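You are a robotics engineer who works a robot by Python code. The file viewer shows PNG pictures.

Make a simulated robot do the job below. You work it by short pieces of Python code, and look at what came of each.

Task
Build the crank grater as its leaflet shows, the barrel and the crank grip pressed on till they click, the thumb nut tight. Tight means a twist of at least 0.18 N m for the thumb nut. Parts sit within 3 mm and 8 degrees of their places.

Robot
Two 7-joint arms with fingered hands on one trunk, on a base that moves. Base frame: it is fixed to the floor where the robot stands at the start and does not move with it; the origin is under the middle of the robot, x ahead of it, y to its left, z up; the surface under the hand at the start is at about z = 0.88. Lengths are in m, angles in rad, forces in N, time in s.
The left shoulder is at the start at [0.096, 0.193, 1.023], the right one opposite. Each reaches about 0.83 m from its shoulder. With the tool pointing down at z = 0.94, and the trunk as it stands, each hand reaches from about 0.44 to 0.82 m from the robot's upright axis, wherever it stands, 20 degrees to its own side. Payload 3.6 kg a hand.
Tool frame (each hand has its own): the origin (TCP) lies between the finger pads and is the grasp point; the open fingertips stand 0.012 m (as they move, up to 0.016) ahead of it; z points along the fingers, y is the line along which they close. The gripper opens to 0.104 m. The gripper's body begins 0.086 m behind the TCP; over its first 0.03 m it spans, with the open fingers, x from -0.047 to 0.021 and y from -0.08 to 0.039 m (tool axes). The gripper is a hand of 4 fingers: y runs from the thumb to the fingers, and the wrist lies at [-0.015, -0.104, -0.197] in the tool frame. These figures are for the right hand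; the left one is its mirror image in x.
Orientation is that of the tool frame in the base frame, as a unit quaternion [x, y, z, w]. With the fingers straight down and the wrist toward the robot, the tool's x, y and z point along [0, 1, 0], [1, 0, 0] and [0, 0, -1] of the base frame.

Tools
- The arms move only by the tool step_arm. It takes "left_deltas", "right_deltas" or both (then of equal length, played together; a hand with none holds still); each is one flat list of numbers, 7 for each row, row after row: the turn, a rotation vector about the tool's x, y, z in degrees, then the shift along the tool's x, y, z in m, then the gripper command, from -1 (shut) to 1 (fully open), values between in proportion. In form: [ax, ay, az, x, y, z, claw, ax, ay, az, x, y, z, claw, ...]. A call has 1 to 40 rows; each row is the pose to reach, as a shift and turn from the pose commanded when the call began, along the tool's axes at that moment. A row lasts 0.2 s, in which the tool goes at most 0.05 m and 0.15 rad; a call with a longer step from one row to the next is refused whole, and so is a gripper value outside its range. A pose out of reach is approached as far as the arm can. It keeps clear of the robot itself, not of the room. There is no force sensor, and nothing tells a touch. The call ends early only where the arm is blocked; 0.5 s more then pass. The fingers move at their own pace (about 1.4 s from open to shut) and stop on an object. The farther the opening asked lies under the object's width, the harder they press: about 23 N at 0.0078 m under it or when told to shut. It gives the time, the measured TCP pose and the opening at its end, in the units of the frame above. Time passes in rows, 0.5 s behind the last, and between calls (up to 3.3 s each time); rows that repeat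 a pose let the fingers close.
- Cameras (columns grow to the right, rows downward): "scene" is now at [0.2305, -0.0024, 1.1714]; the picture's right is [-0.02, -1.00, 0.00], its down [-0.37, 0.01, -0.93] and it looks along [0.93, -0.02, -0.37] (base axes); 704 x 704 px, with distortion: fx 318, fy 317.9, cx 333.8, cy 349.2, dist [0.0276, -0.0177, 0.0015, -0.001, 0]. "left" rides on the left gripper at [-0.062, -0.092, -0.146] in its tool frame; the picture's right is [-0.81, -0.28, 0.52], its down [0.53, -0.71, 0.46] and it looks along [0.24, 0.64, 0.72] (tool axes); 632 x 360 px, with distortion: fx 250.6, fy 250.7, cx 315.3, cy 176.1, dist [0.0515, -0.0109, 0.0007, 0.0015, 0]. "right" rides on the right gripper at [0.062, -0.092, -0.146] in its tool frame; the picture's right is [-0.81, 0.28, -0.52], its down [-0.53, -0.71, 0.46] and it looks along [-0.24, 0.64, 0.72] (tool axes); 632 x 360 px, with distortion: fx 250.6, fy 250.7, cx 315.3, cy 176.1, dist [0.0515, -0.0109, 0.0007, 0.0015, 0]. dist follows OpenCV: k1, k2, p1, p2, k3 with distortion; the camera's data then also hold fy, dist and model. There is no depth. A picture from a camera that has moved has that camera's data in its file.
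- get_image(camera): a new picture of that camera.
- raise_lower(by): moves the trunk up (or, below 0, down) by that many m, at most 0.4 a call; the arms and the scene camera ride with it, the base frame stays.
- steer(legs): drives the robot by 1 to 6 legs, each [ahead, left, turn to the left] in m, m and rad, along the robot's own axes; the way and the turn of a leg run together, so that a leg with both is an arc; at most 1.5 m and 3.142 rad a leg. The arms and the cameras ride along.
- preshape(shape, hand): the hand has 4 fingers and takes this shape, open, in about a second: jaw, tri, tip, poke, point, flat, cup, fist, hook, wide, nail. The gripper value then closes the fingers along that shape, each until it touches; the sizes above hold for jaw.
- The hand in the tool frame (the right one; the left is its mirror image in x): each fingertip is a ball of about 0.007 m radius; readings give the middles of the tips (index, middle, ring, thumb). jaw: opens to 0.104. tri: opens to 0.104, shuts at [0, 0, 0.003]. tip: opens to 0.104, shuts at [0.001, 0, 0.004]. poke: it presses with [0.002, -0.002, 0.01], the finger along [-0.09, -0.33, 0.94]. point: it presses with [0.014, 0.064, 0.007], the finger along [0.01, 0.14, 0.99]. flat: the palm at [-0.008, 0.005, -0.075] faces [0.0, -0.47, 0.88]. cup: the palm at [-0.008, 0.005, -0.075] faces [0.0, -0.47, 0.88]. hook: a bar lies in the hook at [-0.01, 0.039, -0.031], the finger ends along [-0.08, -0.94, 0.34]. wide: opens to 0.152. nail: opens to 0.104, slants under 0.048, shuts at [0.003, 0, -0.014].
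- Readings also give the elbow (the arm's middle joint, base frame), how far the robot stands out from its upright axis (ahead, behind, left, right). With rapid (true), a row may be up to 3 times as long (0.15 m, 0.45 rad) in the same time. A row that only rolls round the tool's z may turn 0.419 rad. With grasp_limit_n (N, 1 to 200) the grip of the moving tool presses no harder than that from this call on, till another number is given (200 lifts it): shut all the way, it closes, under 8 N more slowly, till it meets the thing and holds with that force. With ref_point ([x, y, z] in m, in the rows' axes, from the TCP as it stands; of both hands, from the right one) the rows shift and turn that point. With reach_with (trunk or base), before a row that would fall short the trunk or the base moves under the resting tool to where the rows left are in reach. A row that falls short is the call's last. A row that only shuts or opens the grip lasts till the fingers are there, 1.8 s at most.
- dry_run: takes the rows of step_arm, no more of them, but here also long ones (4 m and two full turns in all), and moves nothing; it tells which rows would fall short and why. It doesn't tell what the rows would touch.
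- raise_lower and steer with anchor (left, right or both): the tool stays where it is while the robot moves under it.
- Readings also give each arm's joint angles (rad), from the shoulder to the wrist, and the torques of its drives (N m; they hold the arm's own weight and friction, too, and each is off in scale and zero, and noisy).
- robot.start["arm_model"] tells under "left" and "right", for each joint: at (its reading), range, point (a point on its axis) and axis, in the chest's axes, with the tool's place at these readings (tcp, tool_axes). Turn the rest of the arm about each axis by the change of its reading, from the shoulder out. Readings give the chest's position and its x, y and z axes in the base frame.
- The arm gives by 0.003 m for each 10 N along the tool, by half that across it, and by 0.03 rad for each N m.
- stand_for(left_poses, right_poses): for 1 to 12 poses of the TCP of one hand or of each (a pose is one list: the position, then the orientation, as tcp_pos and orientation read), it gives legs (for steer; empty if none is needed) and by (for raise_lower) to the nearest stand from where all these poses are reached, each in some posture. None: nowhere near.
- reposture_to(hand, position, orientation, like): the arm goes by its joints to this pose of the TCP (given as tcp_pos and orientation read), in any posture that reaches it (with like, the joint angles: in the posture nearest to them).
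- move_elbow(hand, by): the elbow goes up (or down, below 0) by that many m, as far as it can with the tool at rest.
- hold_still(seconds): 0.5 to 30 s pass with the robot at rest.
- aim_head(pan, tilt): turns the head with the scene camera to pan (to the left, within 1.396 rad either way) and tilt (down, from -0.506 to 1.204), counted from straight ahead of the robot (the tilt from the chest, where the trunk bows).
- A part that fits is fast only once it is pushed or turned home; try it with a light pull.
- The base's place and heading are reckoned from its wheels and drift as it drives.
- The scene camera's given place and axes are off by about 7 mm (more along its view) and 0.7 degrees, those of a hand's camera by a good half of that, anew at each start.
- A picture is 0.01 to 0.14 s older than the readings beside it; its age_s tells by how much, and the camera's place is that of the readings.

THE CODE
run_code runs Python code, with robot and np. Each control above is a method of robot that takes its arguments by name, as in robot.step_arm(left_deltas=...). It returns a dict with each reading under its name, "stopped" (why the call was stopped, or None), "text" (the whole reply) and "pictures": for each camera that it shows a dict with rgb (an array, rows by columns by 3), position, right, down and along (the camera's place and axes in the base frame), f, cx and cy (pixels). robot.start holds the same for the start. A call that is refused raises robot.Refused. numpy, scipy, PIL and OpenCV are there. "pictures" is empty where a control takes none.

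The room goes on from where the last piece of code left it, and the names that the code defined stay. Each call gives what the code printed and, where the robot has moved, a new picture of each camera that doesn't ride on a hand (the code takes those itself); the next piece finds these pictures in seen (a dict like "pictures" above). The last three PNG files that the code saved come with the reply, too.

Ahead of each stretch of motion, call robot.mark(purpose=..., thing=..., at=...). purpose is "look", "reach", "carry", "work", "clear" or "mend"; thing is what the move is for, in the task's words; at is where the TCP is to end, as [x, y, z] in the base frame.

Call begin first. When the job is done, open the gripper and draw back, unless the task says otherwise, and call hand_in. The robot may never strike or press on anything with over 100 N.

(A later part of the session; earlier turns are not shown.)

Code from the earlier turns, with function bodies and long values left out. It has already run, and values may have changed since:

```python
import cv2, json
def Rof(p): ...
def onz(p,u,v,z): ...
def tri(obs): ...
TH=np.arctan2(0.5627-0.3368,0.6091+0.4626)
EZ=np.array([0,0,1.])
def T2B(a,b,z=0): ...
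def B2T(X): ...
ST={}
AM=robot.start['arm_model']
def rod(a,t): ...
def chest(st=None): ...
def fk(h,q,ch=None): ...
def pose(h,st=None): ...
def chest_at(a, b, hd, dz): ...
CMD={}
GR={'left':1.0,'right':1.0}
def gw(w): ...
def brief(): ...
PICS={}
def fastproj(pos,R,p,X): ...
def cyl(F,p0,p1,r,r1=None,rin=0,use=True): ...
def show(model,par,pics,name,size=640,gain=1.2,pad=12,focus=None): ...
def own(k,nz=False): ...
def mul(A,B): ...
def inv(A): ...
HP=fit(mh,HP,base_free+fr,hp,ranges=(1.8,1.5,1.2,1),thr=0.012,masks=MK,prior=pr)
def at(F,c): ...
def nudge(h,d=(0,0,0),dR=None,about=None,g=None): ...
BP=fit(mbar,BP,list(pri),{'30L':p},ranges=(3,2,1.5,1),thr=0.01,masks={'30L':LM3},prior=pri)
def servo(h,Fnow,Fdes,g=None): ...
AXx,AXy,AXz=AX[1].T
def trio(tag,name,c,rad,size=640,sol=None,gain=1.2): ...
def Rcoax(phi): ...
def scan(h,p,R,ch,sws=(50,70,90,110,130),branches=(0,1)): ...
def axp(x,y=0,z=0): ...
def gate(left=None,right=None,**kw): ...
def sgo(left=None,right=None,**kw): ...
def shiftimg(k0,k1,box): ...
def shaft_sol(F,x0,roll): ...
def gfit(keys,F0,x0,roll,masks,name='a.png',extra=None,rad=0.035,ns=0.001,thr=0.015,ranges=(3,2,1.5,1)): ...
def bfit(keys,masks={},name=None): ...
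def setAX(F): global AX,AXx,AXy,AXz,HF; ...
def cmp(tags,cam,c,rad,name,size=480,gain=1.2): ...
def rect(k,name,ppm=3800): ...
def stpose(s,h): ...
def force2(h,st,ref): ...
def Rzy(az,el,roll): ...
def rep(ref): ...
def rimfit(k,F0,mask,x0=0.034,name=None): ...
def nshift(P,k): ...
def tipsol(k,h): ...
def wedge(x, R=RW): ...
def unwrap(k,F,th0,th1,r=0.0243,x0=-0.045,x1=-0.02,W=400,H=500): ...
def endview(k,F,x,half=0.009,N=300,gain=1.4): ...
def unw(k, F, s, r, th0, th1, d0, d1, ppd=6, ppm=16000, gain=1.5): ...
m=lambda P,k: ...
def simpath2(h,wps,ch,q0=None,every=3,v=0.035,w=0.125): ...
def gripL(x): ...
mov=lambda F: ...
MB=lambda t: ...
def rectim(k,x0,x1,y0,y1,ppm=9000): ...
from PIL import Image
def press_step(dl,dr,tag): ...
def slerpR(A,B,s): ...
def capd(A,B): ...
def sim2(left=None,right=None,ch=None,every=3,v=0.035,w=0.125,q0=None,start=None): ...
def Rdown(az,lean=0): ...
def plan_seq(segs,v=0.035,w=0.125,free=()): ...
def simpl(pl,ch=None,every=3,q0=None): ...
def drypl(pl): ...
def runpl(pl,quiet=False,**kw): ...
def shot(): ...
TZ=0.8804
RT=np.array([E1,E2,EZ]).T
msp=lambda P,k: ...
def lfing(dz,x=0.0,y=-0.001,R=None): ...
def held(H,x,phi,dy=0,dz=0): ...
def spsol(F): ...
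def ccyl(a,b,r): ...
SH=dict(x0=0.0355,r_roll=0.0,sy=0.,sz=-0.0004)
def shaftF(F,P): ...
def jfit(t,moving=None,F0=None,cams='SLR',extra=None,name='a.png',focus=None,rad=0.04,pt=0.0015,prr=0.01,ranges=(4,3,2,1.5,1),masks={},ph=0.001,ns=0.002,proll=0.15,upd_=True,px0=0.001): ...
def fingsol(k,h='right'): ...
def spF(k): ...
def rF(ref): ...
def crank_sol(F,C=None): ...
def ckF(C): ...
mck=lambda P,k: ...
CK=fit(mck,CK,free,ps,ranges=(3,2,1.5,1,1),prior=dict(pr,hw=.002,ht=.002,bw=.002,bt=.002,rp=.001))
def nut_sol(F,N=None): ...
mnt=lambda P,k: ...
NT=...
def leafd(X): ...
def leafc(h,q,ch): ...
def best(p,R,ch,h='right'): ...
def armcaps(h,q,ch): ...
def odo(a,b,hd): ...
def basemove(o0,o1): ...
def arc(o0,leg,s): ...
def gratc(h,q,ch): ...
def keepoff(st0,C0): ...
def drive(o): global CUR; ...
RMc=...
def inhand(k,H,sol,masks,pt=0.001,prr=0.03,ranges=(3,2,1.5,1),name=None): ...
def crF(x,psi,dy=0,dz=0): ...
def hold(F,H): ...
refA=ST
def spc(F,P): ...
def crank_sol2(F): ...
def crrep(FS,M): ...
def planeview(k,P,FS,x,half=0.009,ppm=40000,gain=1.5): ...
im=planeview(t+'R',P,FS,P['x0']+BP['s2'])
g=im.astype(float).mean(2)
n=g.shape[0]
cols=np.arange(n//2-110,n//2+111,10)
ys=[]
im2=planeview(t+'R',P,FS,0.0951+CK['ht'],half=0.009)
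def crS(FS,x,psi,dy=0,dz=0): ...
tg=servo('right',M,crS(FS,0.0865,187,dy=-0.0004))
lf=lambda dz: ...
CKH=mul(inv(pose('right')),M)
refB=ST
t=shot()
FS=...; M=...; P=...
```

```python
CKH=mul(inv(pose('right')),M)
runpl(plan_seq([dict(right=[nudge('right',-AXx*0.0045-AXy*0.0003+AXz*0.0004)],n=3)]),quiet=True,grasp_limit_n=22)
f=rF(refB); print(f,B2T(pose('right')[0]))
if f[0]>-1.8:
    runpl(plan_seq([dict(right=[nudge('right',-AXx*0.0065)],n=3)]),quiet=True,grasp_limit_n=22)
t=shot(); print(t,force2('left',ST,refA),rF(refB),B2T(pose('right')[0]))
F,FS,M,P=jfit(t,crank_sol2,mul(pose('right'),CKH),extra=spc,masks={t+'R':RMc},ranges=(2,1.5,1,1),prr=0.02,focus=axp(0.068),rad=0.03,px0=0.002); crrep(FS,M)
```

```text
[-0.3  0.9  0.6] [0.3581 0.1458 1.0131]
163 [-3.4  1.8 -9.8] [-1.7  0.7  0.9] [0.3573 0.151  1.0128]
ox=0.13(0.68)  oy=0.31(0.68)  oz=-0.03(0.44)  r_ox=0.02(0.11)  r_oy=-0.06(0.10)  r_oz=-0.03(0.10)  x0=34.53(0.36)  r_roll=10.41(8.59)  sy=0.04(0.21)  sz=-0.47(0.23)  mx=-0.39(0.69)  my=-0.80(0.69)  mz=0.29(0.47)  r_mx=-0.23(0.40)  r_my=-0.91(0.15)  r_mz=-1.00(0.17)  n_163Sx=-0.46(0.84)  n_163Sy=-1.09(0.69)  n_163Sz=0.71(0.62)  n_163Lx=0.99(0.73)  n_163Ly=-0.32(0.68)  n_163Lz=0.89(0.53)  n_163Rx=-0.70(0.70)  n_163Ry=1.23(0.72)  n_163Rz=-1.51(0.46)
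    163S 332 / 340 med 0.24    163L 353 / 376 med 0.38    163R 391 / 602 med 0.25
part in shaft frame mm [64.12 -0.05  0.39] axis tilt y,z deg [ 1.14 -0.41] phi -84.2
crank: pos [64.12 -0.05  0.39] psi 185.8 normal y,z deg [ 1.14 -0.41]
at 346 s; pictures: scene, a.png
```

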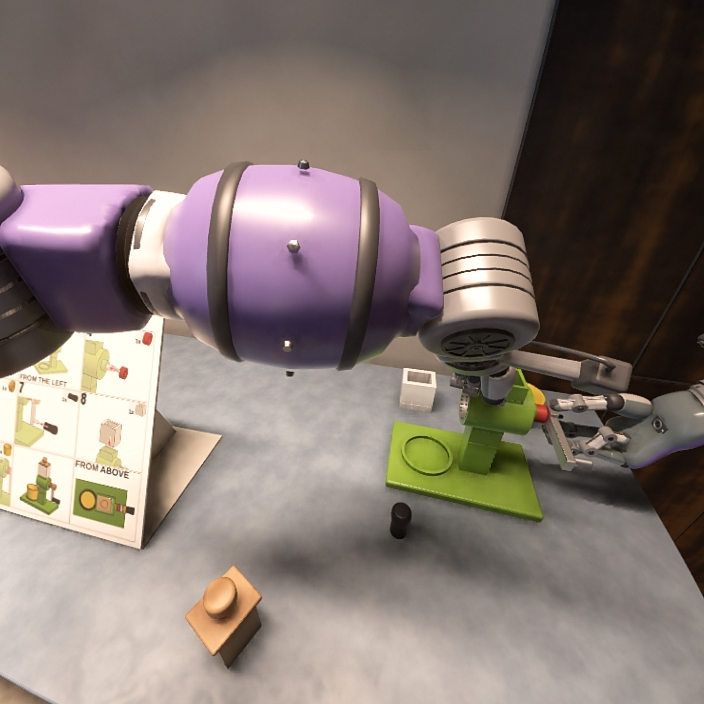

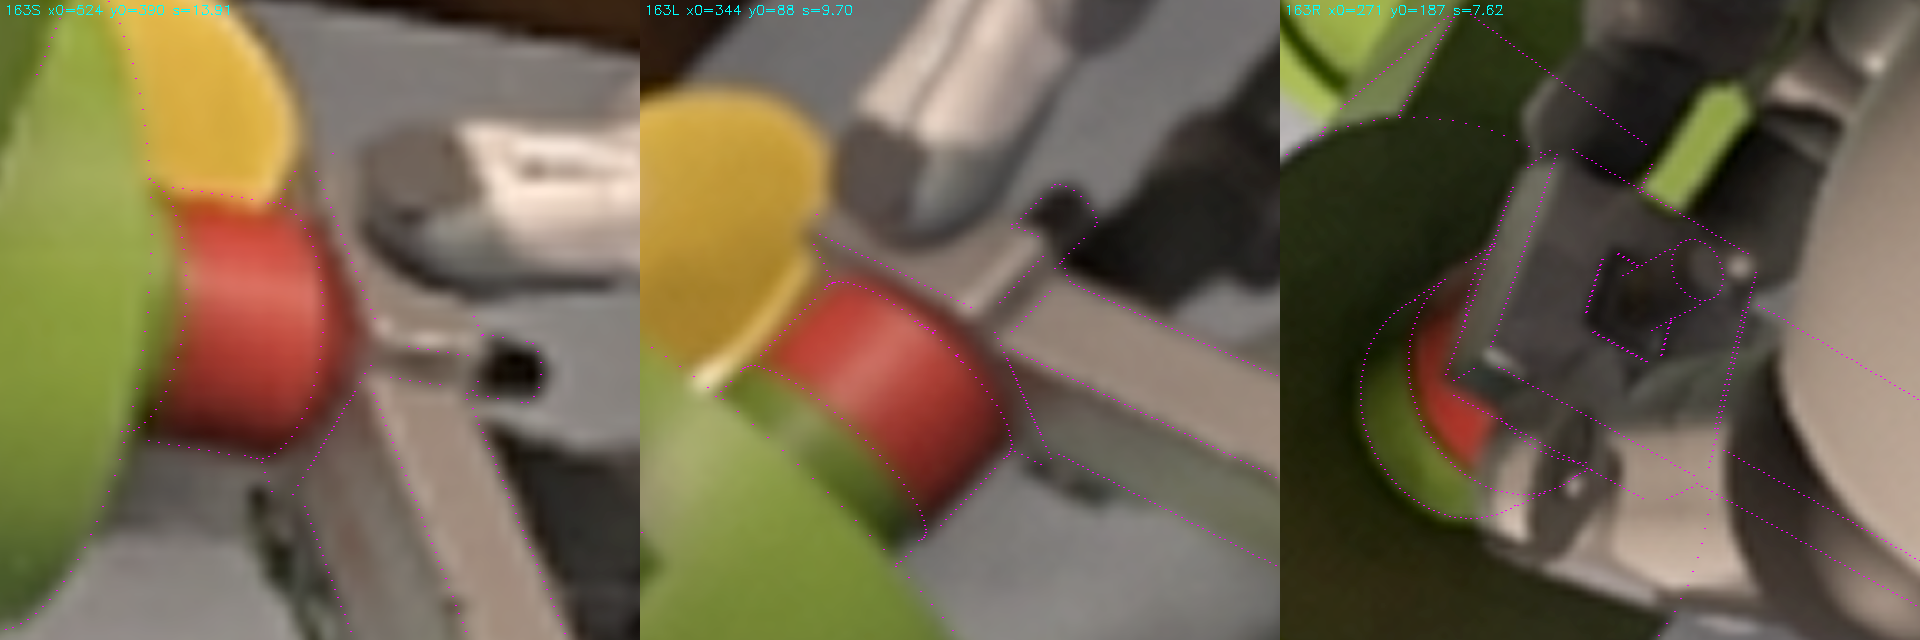

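```python
CKH=mul(inv(pose('right')),M)
def spin(h,deg,c,ax,dx=0,n=6,start=None,g=None):
    p,R=start or CMD[h]; out=[]
    for s in np.linspace(0,1,n+1)[1:]:
        D=rod(ax,np.radians(deg*s)); out.append((D@(p-c)+c+ax*dx*s,D@R,GR[h] if g is None else g))
    return out
c=mul(CMD['right'],CKH)[0]; ax=FS[1][:,0]
st=(CMD['right'][0]-ax*0.0012,CMD['right'][1])
for dg in (84,70):
    pl=plan_seq([dict(right=spin('right',dg,c,ax,start=st,n=8),ease=True)]); q=simpl(pl,every=3); print(drypl(pl))
```

```text
0  | r [0.36 0.15 1.01] [ 1.4  1.6 -1.1  1.7 -0.7  1.  -1.5] e0.000 elb[ 0.07 -0.14  1.16] leaf 0.488 | arms 0.080
3  | r [0.36 0.16 1.02] [ 1.4  1.7 -1.2  1.8 -0.6  0.7 -1.9] e0.000 elb[ 0.05 -0.15  1.18] leaf 0.487 | arms 0.080
6  | r [0.36 0.16 1.02] [ 1.5  1.7 -1.3  1.9 -0.3  0.5 -2.5] e0.000 elb[ 0.03 -0.16  1.18] leaf 0.487 | arms 0.079
9  | r [0.36 0.16 1.02] [ 2.4  1.8 -2.3  1.9 -0.1  0.4 -3. ] e0.000 elb[ 0.01 -0.16  1.14] leaf 0.487 | arms 0.079
12  | r [0.36 0.16 1.02] [ 2.9  2.  -2.6  2.  -0.5  0.4 -3. ] e0.018 elb[-0.02 -0.15  1.07] leaf 0.489 | arms 0.077
13  | r [0.36 0.16 1.02] [ 2.9  2.  -2.6  2.  -0.5  0.4 -3. ] e0.022 elb[-0.03 -0.15  1.06] leaf 0.489 | arms 0.077
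True
0  | r [0.36 0.16 1.01] [ 1.4  1.6 -1.1  1.7 -0.7  1.  -1.5] e0.000 elb[ 0.07 -0.14  1.16] leaf 0.488 | arms 0.080
3  | r [0.36 0.16 1.02] [ 1.4  1.7 -1.1  1.8 -0.6  0.7 -1.9] e0.000 elb[ 0.05 -0.15  1.18] leaf 0.487 | arms 0.080
6  | r [0.36 0.16 1.02] [ 1.5  1.7 -1.3  1.9 -0.3  0.5 -2.5] e0.000 elb[ 0.03 -0.16  1.18] leaf 0.487 | arms 0.080
9  | r [0.36 0.16 1.02] [ 2.4  1.8 -2.2  1.9 -0.1  0.4 -3. ] e0.000 elb[ 0.01 -0.16  1.14] leaf 0.487 | arms 0.079
11  | r [0.36 0.16 1.02] [ 2.8  1.9 -2.6  1.9 -0.3  0.4 -3. ] e0.000 elb[ 0.   -0.16  1.1 ] leaf 0.487 | arms 0.079
True
at 346 s; pictures: scene
```

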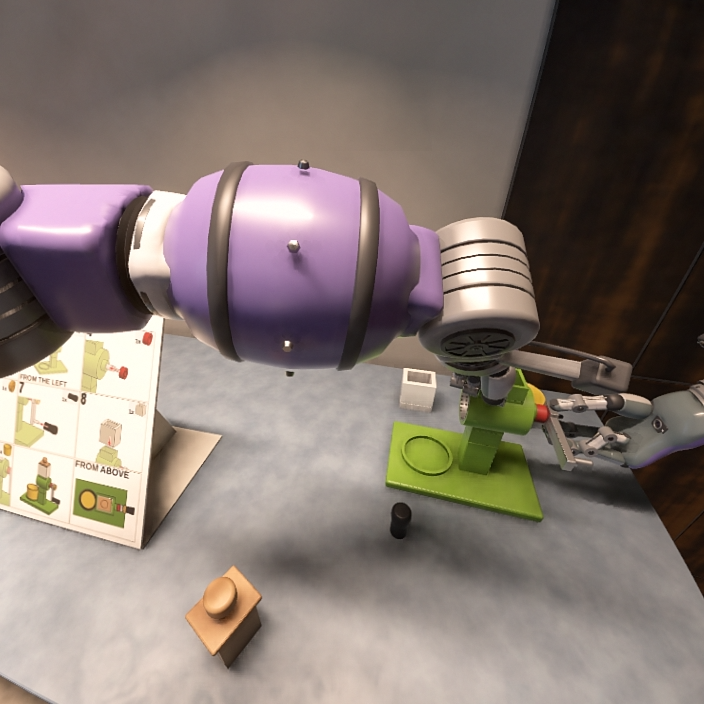

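```python
lo,hi=np.array(AM['right']['range']).T
for phi in (20,0,-30,-60,-90,-120,-140,-160):
    p_,R_=axp(0.085),Rcoax(phi)
    for sw,br,q_,ok,pts in scan('right',p_,R_,chest(),sws=(35,50,65,80,95),branches=(0,)):
        print(phi,sw,ok,np.round(q_,2),np.round(B2T(pts[3]),2))
print(ST["right joints allow a turn about the tool's z of"] if "right joints allow a turn about the tool's z of" in ST else [k for k in ST if 'allow' in k])
```

```text
20 35 True [ 2.38  1.6  -2.57  1.76  0.93  0.94  1.67] [ 0.05 -0.15  1.15]
20 50 True [ 2.38  1.6  -2.57  1.76  0.93  0.94  1.67] [ 0.05 -0.15  1.15]
20 65 True [ 2.38  1.6  -2.57  1.76  0.93  0.94  1.67] [ 0.05 -0.15  1.15]
20 80 True [ 2.38  1.6  -2.57  1.76  0.93  0.94  1.67] [ 0.05 -0.15  1.15]
20 95 True [ 2.38  1.6  -2.57  1.76  0.94  0.94  1.67] [ 0.05 -0.15  1.15]
0 65 True [ 2.63  1.82 -2.57  1.87  0.43  0.54  2.36] [ 0.   -0.16  1.11]
0 80 True [ 2.62  1.81 -2.57  1.87  0.45  0.55  2.35] [ 0.   -0.16  1.12]
0 95 True [ 2.62  1.8  -2.57  1.87  0.47  0.55  2.33] [ 0.01 -0.16  1.12]
-30 35 True [ 2.97  2.02 -2.54  1.93 -0.92  0.64 -2.23] [-0.02 -0.15  1.06]
-30 50 True [ 2.97  2.01 -2.54  1.93 -0.92  0.64 -2.23] [-0.02 -0.15  1.06]
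-30 65 True [ 2.97  2.01 -2.54  1.93 -0.92  0.63 -2.23] [-0.02 -0.15  1.06]
-30 80 True [ 2.93  1.99 -2.53  1.93 -0.87  0.61 -2.27] [-0.02 -0.15  1.07]
-30 95 True [ 2.51  1.83 -2.29  1.93 -0.44  0.47 -2.61] [-0.   -0.16  1.13]
-60 35 True [ 0.51  0.75  0.57  1.85 -1.52  1.55 -1.44] [ 0.04 -0.06  0.95]
-60 50 True [ 0.36  0.93  0.51  1.85 -1.37  1.33 -1.47] [ 0.02 -0.1   0.99]
-60 65 True [ 0.17  1.1   0.5   1.85 -1.2   1.13 -1.54] [ 0.02 -0.13  1.04]
-60 80 True [-0.11  1.28  0.6   1.85 -0.99  0.93 -1.65] [ 0.02 -0.15  1.09]
-60 95 True [ 2.34  1.73 -2.03  1.85 -0.72  0.77 -1.84] [ 0.02 -0.16  1.15]
-90 35 True [ 0.73  0.84  0.4   1.65 -1.42  1.83 -1.03] [ 0.09 -0.06  0.98]
-90 50 True [ 0.63  1.01  0.3   1.65 -1.26  1.64 -1.08] [ 0.07 -0.1   1.02]
-90 65 True [ 0.53  1.19  0.2   1.65 -1.09  1.46 -1.16] [ 0.06 -0.12  1.06]
-90 80 True [ 0.43  1.37  0.11  1.65 -0.9   1.29 -1.27] [ 0.06 -0.14  1.11]
-90 95 True [ 2.91  1.58 -2.57  1.65 -0.66  1.14 -1.43] [ 0.07 -0.14  1.16]
-120 35 False [ 0.96  0.85  0.2   1.38 -1.27  2.07 -0.66] [ 0.13 -0.05  1.  ]
-120 50 True [ 0.93  1.01  0.01  1.38 -1.11  1.91 -0.73] [ 0.12 -0.08  1.03]
-120 65 True [ 0.97  1.17 -0.23  1.38 -0.93  1.76 -0.83] [ 0.11 -0.1   1.07]
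-120 80 True [ 1.18  1.32 -0.64  1.38 -0.75  1.63 -0.94] [ 0.11 -0.11  1.11]
-120 95 True [ 1.87  1.4  -1.51  1.38 -0.55  1.53 -1.08] [ 0.11 -0.12  1.15]
-140 35 False [ 1.09  0.84  0.08  1.18 -1.16  2.19 -0.41] [ 0.15 -0.03  1.01]
-140 50 False [ 1.1   0.98 -0.15  1.18 -0.99  2.05 -0.5 ] [ 0.14 -0.06  1.04]
-140 65 True [ 1.18  1.11 -0.44  1.18 -0.82  1.94 -0.6 ] [ 0.14 -0.08  1.07]
-140 80 True [ 1.4   1.22 -0.87  1.18 -0.64  1.84 -0.72] [ 0.14 -0.09  1.11]
-140 95 True [ 1.81  1.28 -1.48  1.18 -0.45  1.76 -0.85] [ 0.14 -0.09  1.14]
-160 35 False [ 1.19  0.81 -0.02  0.98 -1.02  2.28 -0.15] [ 0.16 -0.02  1.02]
-160 50 False [ 1.21  0.92 -0.27  0.98 -0.85  2.17 -0.24] [ 0.16 -0.04  1.04]
-160 65 False [ 1.3   1.03 -0.57  0.98 -0.68  2.08 -0.35] [ 0.16 -0.06  1.07]
-160 80 False [ 1.48  1.12 -0.96  0.98 -0.51  2.01 -0.47] [ 0.16 -0.07  1.1 ]
-160 95 True [ 1.74  1.16 -1.44  0.98 -0.33  1.96 -0.6 ] [ 0.16 -0.07  1.12]
[1.222, -0.873]
at 346 s; pictures: none, as the robot has not moved
```

```python
robot.mark(purpose='work',thing='crank',at=[float(x) for x in st[0]])
segs=[dict(right=[(*st,-1)],n=2),dict(left=[nudge('left',EZ*0.02)],n=3),dict(right=spin('right',47,c,ax,start=st,n=6,dx=0.0012),ease=True)]
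runpl(plan_seq(segs),grasp_limit_n=22); t=shot(); print(t,rF(refB))
robot.mark(purpose='clear',thing='crank',at=[float(x) for x in CMD['right'][0]+AXx*0.05])
runpl(plan_seq([dict(right=[nudge('right',g=gw(0.048))],n=1)]),quiet=True,grasp_limit_n=22); t2=shot()
trio(t,'a.png',axp(0.068,0,-0.025),0.065); trio(t2,'b.png',axp(0.068,0,-0.025),0.065)
```

```text
left T [0.3031 0.2618 1.0546] cmd-meas mm [ 0.6  0.  -2.2] 0.39deg w 0.0961 q [2.391, 0.028, -1.642, 1.689, 1.269, -1.103, 1.126] elb [0.097 0.584 1.264] leaf 0.229
right T [0.3592 0.1525 1.0161] cmd-meas mm [2.2 2.  0.5] 0.56deg w 0.0147 q [1.485, 1.726, -1.375, 1.911, -0.19, 0.469, -2.63] elb [ 0.028 -0.158  1.181] leaf 0.687
164 [-2.7  0.5 -0.6]
at 352 s; pictures: scene, a.png, b.png
```

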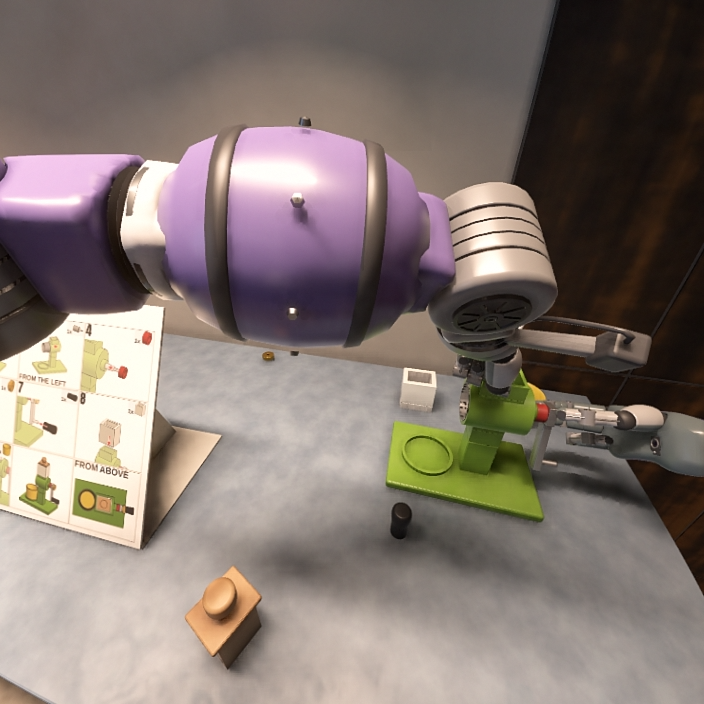

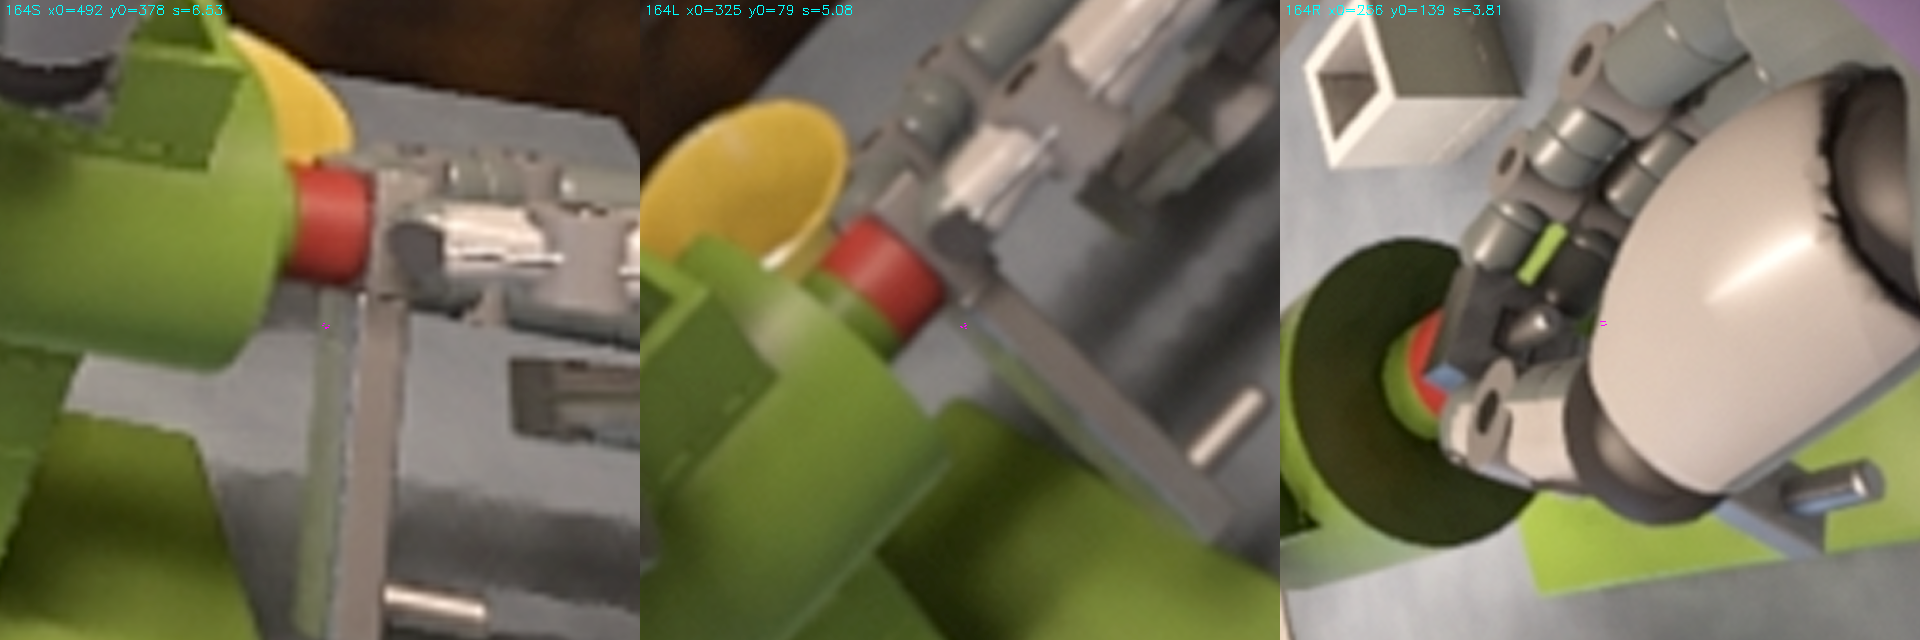

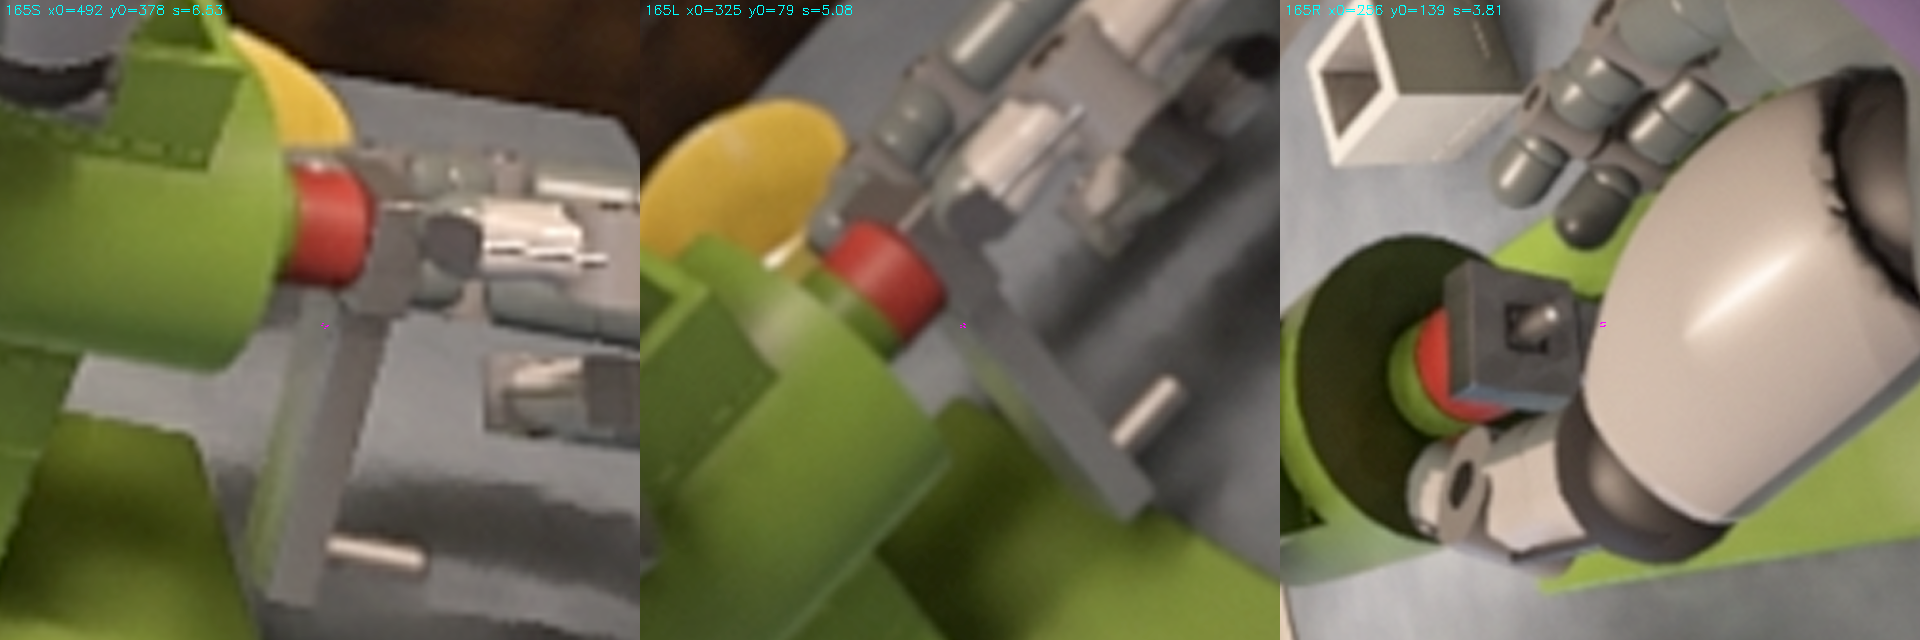

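```python
RMw=[[(288,268),(296,255),(312,250),(335,246),(338,215),(346,190),(400,98),(632,100),(632,200),(420,236),(375,278),(360,288),(320,290),(295,283)],[(308,185),(320,160),(345,130),(400,98),(348,195),(340,206),(328,203),(312,196)]]
for psi in (258,):
    F,FS,M,P=jfit('165',crank_sol2,crF(0.0635,psi,dz=-0.0005),extra=spc,masks={'165R':RMw},ranges=(5,4,3,2,1.5,1),prr=(0.02,0.02,0.2),focus=axp(0.068,0,-0.025),rad=0.06,px0=0.002); crrep(FS,M)
NF=(T2B(NT['a'],NT['b'],TZ),RT)
for (a,b,hd) in [(-0.193,0.303,55),(-0.193,0.303,70),(-0.185,0.38,50),(-0.18,0.42,45),(-0.18,0.45,50),(-0.178,0.5,58)]:
    ch=chest_at(a,b,np.radians(hd),-0.137); ch=(ch[0]+rod(EZ,TH+np.radians(hd))@[0.017,0,0],ch[1])
    print((a,b,hd),'sh',np.round(B2T(fk('right',ST['right_joint angles'],ch)[2][1]),2))
    for az in (25,45,65):
        for r in best(at(NF,[0,0,0.012])[0],Rdown(az),ch)[1:3]: print('   ',az,r)
p=own('142R'); print('wall foot',B2T(onz(p,300,21,TZ)),B2T(onz(p,350,113,TZ)),B2T(onz(p,480,322,TZ)))
X,e=tri([(own('151S'),469,376),(own('146L'),330,97)]); print(B2T(X),e)
```

```text
ox=-0.15(0.69)  oy=-0.32(0.68)  oz=-0.07(0.44)  r_ox=-0.09(0.13)  r_oy=-0.28(0.10)  r_oz=0.17(0.10)  x0=34.61(0.52)  r_roll=9.49(7.12)  sy=0.03(0.19)  sz=-0.39(0.29)  mx=0.24(0.69)  my=0.68(0.69)  mz=-0.08(0.47)  r_mx=-1.09(0.52)  r_my=-0.60(0.21)  r_mz=-4.85(0.30)  n_165Sx=-1.44(0.88)  n_165Sy=-0.28(0.69)  n_165Sz=1.43(0.67)  n_165Lx=0.71(0.74)  n_165Ly=-0.97(0.68)  n_165Lz=-0.06(0.56)  n_165Rx=0.55(0.69)  n_165Ry=1.19(0.74)  n_165Rz=-2.59(0.46)
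    165S 315 / 320 med 0.32    165L 283 / 296 med 0.44    165R 380 / 565 med 0.22
part in shaft frame mm [62.88  0.27 -0.43] axis tilt y,z deg [1.04 0.03] phi -16.8
crank: pos [62.88  0.27 -0.43] psi 253.2 normal y,z deg [1.04 0.03]
(-0.193, 0.303, 55) sh [0.01 0.25 1.17]
    25 (80, True, array([ 1.8 ,  0.56, -1.33,  0.51, -2.12,  0.93, -2.55]), np.float64(0.119), array([0.28, 0.4 , 1.12]))
    25 (100, True, array([ 1.9 ,  0.56, -1.72,  0.51, -1.81,  0.84, -2.5 ]), np.float64(0.117), array([0.28, 0.4 , 1.13]))
(-0.193, 0.303, 70) sh [0.01 0.31 1.17]
    25 (80, True, array([ 1.57,  1.07, -1.09,  0.95, -2.21,  1.02, -2.4 ]), np.float64(0.134), array([0.32, 0.37, 1.11]))
    25 (100, True, array([ 1.89,  1.1 , -1.7 ,  0.95, -1.96,  0.88, -2.3 ]), np.float64(0.131), array([0.32, 0.37, 1.15]))
    45 (80, True, array([ 1.56,  1.1 , -1.07,  0.87, -1.91,  0.89, -2.93]), np.float64(0.159), array([0.32, 0.36, 1.11]))
    45 (100, True, array([ 1.87,  1.13, -1.67,  0.87, -1.63,  0.74, -2.89]), np.float64(0.157), array([0.32, 0.36, 1.14]))
    65 (80, True, array([ 1.65,  1.04, -1.14,  0.61, -1.5 ,  0.91,  2.67]), np.float64(0.174), array([0.31, 0.38, 1.12]))
    65 (100, True, array([ 1.85,  1.06, -1.64,  0.61, -1.14,  0.8 ,  2.63]), np.float64(0.172), array([0.32, 0.39, 1.14]))
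(-0.185, 0.38, 50) sh [0.01 0.31 1.17]
    25 (80, True, array([ 1.72,  0.76, -1.28,  0.96, -2.2 ,  1.02, -2.41]), np.float64(0.133), array([0.31, 0.37, 1.11]))
    25 (100, True, array([ 1.93,  0.77, -1.74,  0.96, -1.96,  0.88, -2.31]), np.float64(0.13), array([0.32, 0.37, 1.15]))
    45 (80, True, array([ 1.72,  0.79, -1.27,  0.88, -1.91,  0.89, -2.94]), np.float64(0.158), array([0.32, 0.36, 1.11]))
    45 (100, True, array([ 1.92,  0.8 , -1.73,  0.88, -1.62,  0.74, -2.9 ]), np.float64(0.156), array([0.32, 0.37, 1.14]))
    65 (80, True, array([ 1.76,  0.72, -1.29,  0.62, -1.49,  0.91,  2.66]), np.float64(0.173), array([0.31, 0.39, 1.12]))
    65 (100, True, array([ 1.9 ,  0.72, -1.71,  0.62, -1.14,  0.81,  2.62]), np.float64(0.171), array([0.31, 0.39, 1.14]))
(-0.18, 0.42, 45) sh [0.01 0.34 1.17]
    25 (80, True, array([ 1.71,  0.75, -1.29,  1.05, -2.21,  1.03, -2.4 ]), np.float64(0.134), array([0.32, 0.37, 1.1 ]))
    25 (100, True, array([ 1.94,  0.76, -1.75,  1.05, -1.97,  0.87, -2.29]), np.float64(0.131), array([0.32, 0.37, 1.15]))
    45 (80, True, array([ 1.71,  0.78, -1.27,  0.96, -1.91,  0.9 , -2.93]), np.float64(0.159), array([0.32, 0.36, 1.11]))
    45 (100, True, array([ 1.93,  0.79, -1.74,  0.96, -1.64,  0.73, -2.89]), np.float64(0.157), array([0.32, 0.37, 1.15]))
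    65 (80, True, array([ 1.75,  0.72, -1.29,  0.73, -1.51,  0.92,  2.68]), np.float64(0.175), array([0.32, 0.38, 1.11]))
    65 (100, True, array([ 1.91,  0.73, -1.72,  0.73, -1.16,  0.79,  2.65]), np.float64(0.174), array([0.32, 0.38, 1.14]))
(-0.18, 0.45, 50) sh [0.02 0.38 1.17]
    25 (80, True, array([ 1.59,  0.99, -1.16,  1.24, -2.23,  1.06, -2.38]), np.float64(0.137), array([0.32, 0.37, 1.1 ]))
    25 (100, True, array([ 1.95,  1.01, -1.76,  1.24, -2.02,  0.88, -2.25]), np.float64(0.134), array([0.33, 0.37, 1.15]))
    45 (80, True, array([ 1.58,  1.02, -1.14,  1.16, -1.94,  0.92, -2.91]), np.float64(0.162), array([0.32, 0.36, 1.1 ]))
    45 (100, True, array([ 1.94,  1.04, -1.74,  1.16, -1.69,  0.73, -2.84]), np.float64(0.16), array([0.33, 0.36, 1.15]))
    65 (80, True, array([ 1.63,  0.98, -1.17,  0.96, -1.56,  0.93,  2.75]), np.float64(0.181), array([0.32, 0.37, 1.11]))
    65 (100, True, array([ 1.91,  1.  , -1.72,  0.96, -1.22,  0.76,  2.71]), np.float64(0.179), array([0.33, 0.37, 1.15]))
(-0.178, 0.5, 58) sh [0.03 0.46 1.17]
    25 (80, True, array([ 1.  ,  1.29, -0.56,  1.47, -2.22,  1.06, -2.41]), np.float64(0.135), array([0.32, 0.37, 1.09]))
    25 (100, True, array([ 1.94,  1.39, -1.75,  1.47, -2.06,  0.86, -2.26]), np.float64(0.132), array([0.33, 0.37, 1.16]))
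    45 (80, True, array([ 0.95,  1.31, -0.5 ,  1.37, -1.92,  0.93, -2.95]), np.float64(0.159), array([0.31, 0.36, 1.1 ]))
    45 (100, True, array([ 1.89,  1.42, -1.7 ,  1.37, -1.7 ,  0.71, -2.87]), np.float64(0.157), array([0.32, 0.37, 1.15]))
    65 (80, True, array([ 1.11,  1.29, -0.63,  1.19, -1.55,  0.95,  2.73]), np.float64(0.179), array([0.32, 0.38, 1.1 ]))
    65 (100, True, array([ 1.85,  1.38, -1.65,  1.19, -1.24,  0.75,  2.68]), np.float64(0.177), array([0.33, 0.38, 1.15]))
wall foot [0.6411 0.8963 0.8804] [0.6186 0.69   0.8804] [0.6048 0.3418 0.8804]
[-0.8703  0.5843  1.9117] [array([-0.4,  5.3]), array([-2.5, -2.3])]
at 352 s; pictures: a.png
```

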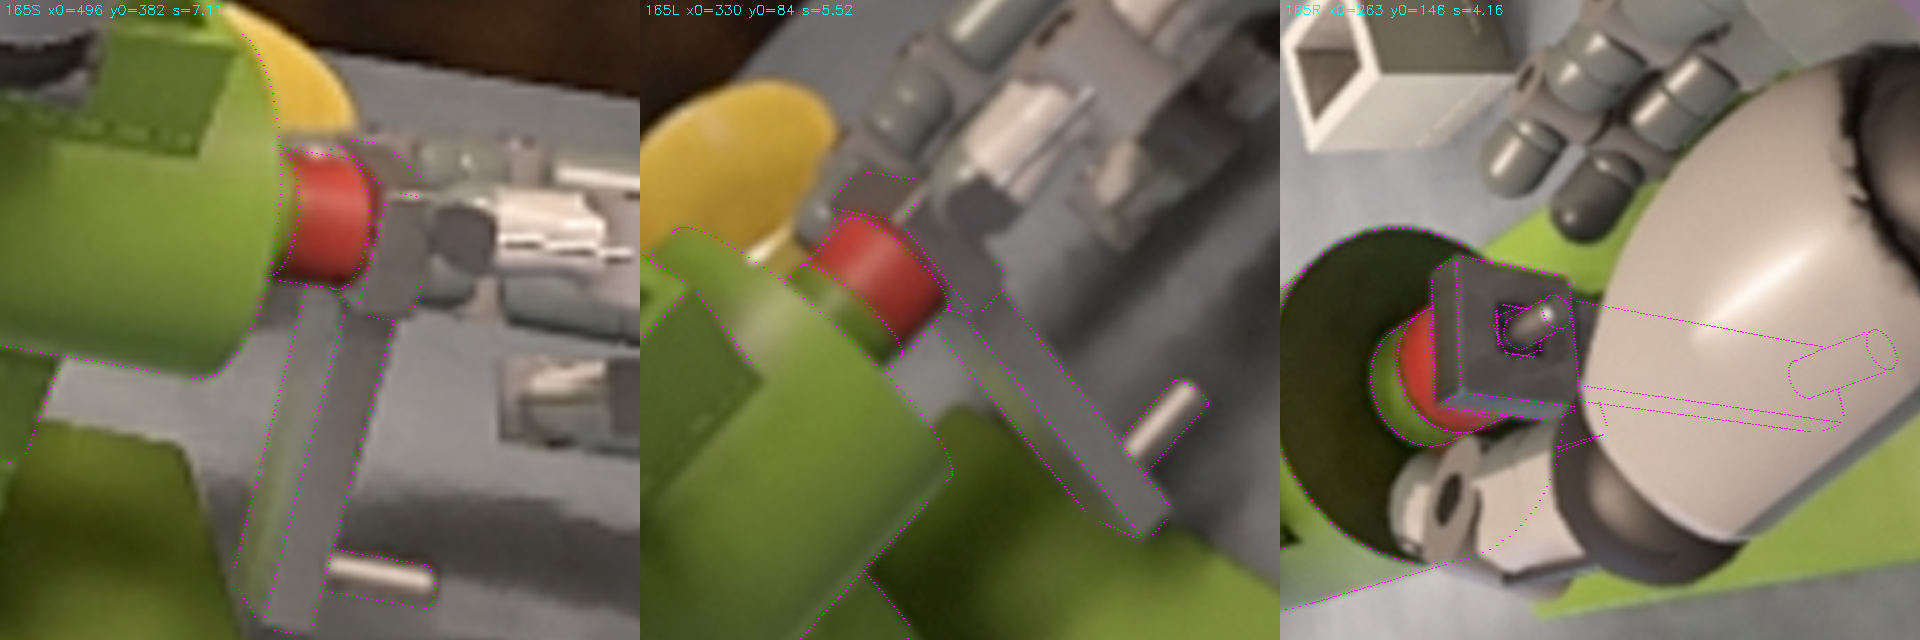

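```python
import inspect
t=shot(); print(t)
```

```text
166
at 352 s; pictures: none, as the robot has not moved
```

```python
print(NT,CK,BP,HP,SH)
Image.fromarray(PICS[t+'S']['rgb']).save('s.png')
Image.fromarray(np.vstack([cv2.resize(PICS[t+c]['rgb'],None,fx=2,fy=2,interpolation=cv2.INTER_CUBIC) for c in 'LR'])).save('lr.png')
brief()
```

```text
{'a': np.float64(0.570796442736941), 'b': np.float64(0.6641960885873703), 'R': np.float64(0.013814811474247434), 'z0': np.float64(0.002375913280322819), 'z1': np.float64(0.012228997436070145), 'rn': 0.007, 'ri': 0.003, 'n_141Sx': np.float64(0.0007619207677143813), 'n_141Sy': np.float64(0.00029601898234244344), 'n_141Sz': np.float64(0.0009393743136994319), 'n_146Sx': np.float64(0.000731640612163063), 'n_146Sy': np.float64(3.856420778571435e-05), 'n_146Sz': np.float64(0.000836787835981129), 'n_146Lx': np.float64(0.0020196761393325036), 'n_146Ly': np.float64(-0.00018317146491750988), 'n_146Lz': np.float64(0.001538031098650564), 'n_146Rx': np.float64(0.00017676602053247147), 'n_146Ry': np.float64(-0.00048657563041888257), 'n_146Rz': np.float64(-0.001377671558248206)} {'a': np.float64(0.4703989478223233), 'b': np.float64(0.7596054333403026), 'r_az': np.float64(-1.787590663810039), 'hw': np.float64(0.01200395914718047), 'ht': np.float64(0.00871239020683344), 'bw': np.float64(0.007896870294097372), 'bt': np.float64(0.008030435907174662), 'Le': np.float64(0.07952626724226182), 'Lp': np.float64(0.0696538710288529), 'rp': np.float64(0.003908802029947242), 'hp': np.float64(0.02831743454702444), 'sq': 0.004, 'n_143Rx': np.float64(0.0011046214714040062), 'n_143Ry': np.float64(0.0002461711498516385), 'n_143Rz': np.float64(0.0006253494351260966), 'n_144Rx': np.float64(0.001261610756219047), 'n_144Ry': np.float64(0.00033641468696519837),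 'n_144Rz': np.float64(0.0006157044813930537), 'n_142Sx': np.float64(0.0008731893137740369), 'n_142Sy': np.float64(-0.00021285598605945254), 'n_142Sz': np.float64(0.0006189743097757113), 'n_146Sx': np.float64(0.0007977256669941875), 'n_146Sy': np.float64(-0.0001612800649110165), 'n_146Sz': np.float64(0.0006478385713732451)} {'bx': np.float64(-0.047826622047465656), 'by': np.float64(0.0006573180270310508), 'bz': np.float64(0.014593614695801192), 'r_bx': np.float64(0.5527799873413185), 'r_by': np.float64(0.026100162117322877), 'r_bz': np.float64(-0.022410872149981248), 'dL': 0.0705, 'dr': 0.0258, 'sr': np.float64(0.005897872067645962), 's1': np.float64(0.02861006769792003), 's2': np.float64(0.037161929272290485), 'sq': np.float64(0.007993260609633982), 's3': np.float64(0.049002077750473376), 'tr': np.float64(0.0028178333982383343), 'ta': np.float64(0.5505360811207715), 'tb': np.float64(0.9469981438671005), 'tz': np.float64(0.9499671754380805), 'r_t': np.float64(0.010710349576753998)} {'hx': np.float64(-0.007307269082761636), 'hy': np.float64(-0.0004999305165239841), 'hz': np.float64(0.09849990709944074), 'r_hx': np.float64(0.015165048070459377), 'r_hy': np.float64(0.008704074478857465), 'r_hz': np.float64(-0.02545685131881981), 'fx': np.float64(0.0393576795441793), 'fy': np.float64(0.03378713014674146), 'x0': np.float64(-0.03492996162172398), 'x1': np.float64(0.03953434175390693), 'x2': np.float64(0.05033581853292003), 'ah': np.float64(0.05751207449072074), 'R': np.float64(0.03229541612906223), 'Ri': np.float64(0.027018355454703043), 'kx0': np.float64(9.220164076070867e-05), 'kx': np.float64(0.051676711018039806), 'ky': np.float64(0.04215317426112526), 'kh': np.float64(0.1072322757452552), 'bR': np.float64(0.011885575038901188), 'ta': np.float64(0.4262971765688574), 'tb':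 np.float64(0.9541706985259233), 'r_t': np.float64(-0.42938623296495515), 'n_17Sx': np.float64(-0.000775237326401153), 'n_17Sy': np.float64(0.0002595962695981483), 'n_17Sz': np.float64(-8.809590726419886e-05), 'n_16Sx': np.float64(0.000374182247485652), 'n_16Sy': np.float64(-0.0001981552082284935), 'n_16Sz': np.float64(-0.0007183469391858551), 'n_10Sx': np.float64(0.0005174553760847963), 'n_10Sy': np.float64(0.0013065928365679682), 'n_10Sz': np.float64(-0.000523608463607061), 'n_7Rx': np.float64(-0.0001678154704890659), 'n_7Ry': np.float64(-0.0002245669608947882), 'n_7Rz': np.float64(0.000584391376096915), 'n_8Rx': np.float64(-0.00029664106120303325), 'n_8Ry': np.float64(0.00037386265598607447), 'n_8Rz': np.float64(-0.00021523138552653062), 'n_6Rx': np.float64(-0.00024277216630794394), 'n_6Ry': np.float64(-0.00017953769338302007), 'n_6Rz': np.float64(-3.995478854976093e-05), 'n_5Rx': np.float64(0.0002332138329317832), 'n_5Ry': np.float64(-4.532214632456251e-05), 'n_5Rz': np.float64(3.105054178539833e-05), 'n_4Rx': np.float64(0.0003830595236626565), 'n_4Ry': np.float64(-5.306279985552454e-05), 'n_4Rz': np.float64(3.824276427227492e-05), 'n_4Lx': np.float64(8.980965107716173e-05), 'n_4Ly': np.float64(0.00012968291049113875), 'n_4Lz': np.float64(-2.488247097406635e-05)} {'x0': np.float64(0.03449774509350375), 'r_roll': np.float64(0.18196553096314635), 'sy': 0.0, 'sz': -0.0004}
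left T [0.3029 0.2618 1.0547] cmd-meas mm [ 0.8  0.1 -2.3] 0.39deg w 0.0961 q [2.391, 0.028, -1.642, 1.689, 1.269, -1.103, 1.126] elb [0.096 0.584 1.264] leaf 0.230
right T [0.3593 0.1532 1.0155] cmd-meas mm [2.1 1.3 1.1] 0.52deg w 0.0481 q [1.485, 1.726, -1.374, 1.913, -0.194, 0.468, -2.625] elb [ 0.027 -0.158  1.181] leaf 0.686
at 352 s; pictures: s.png, lr.png
```

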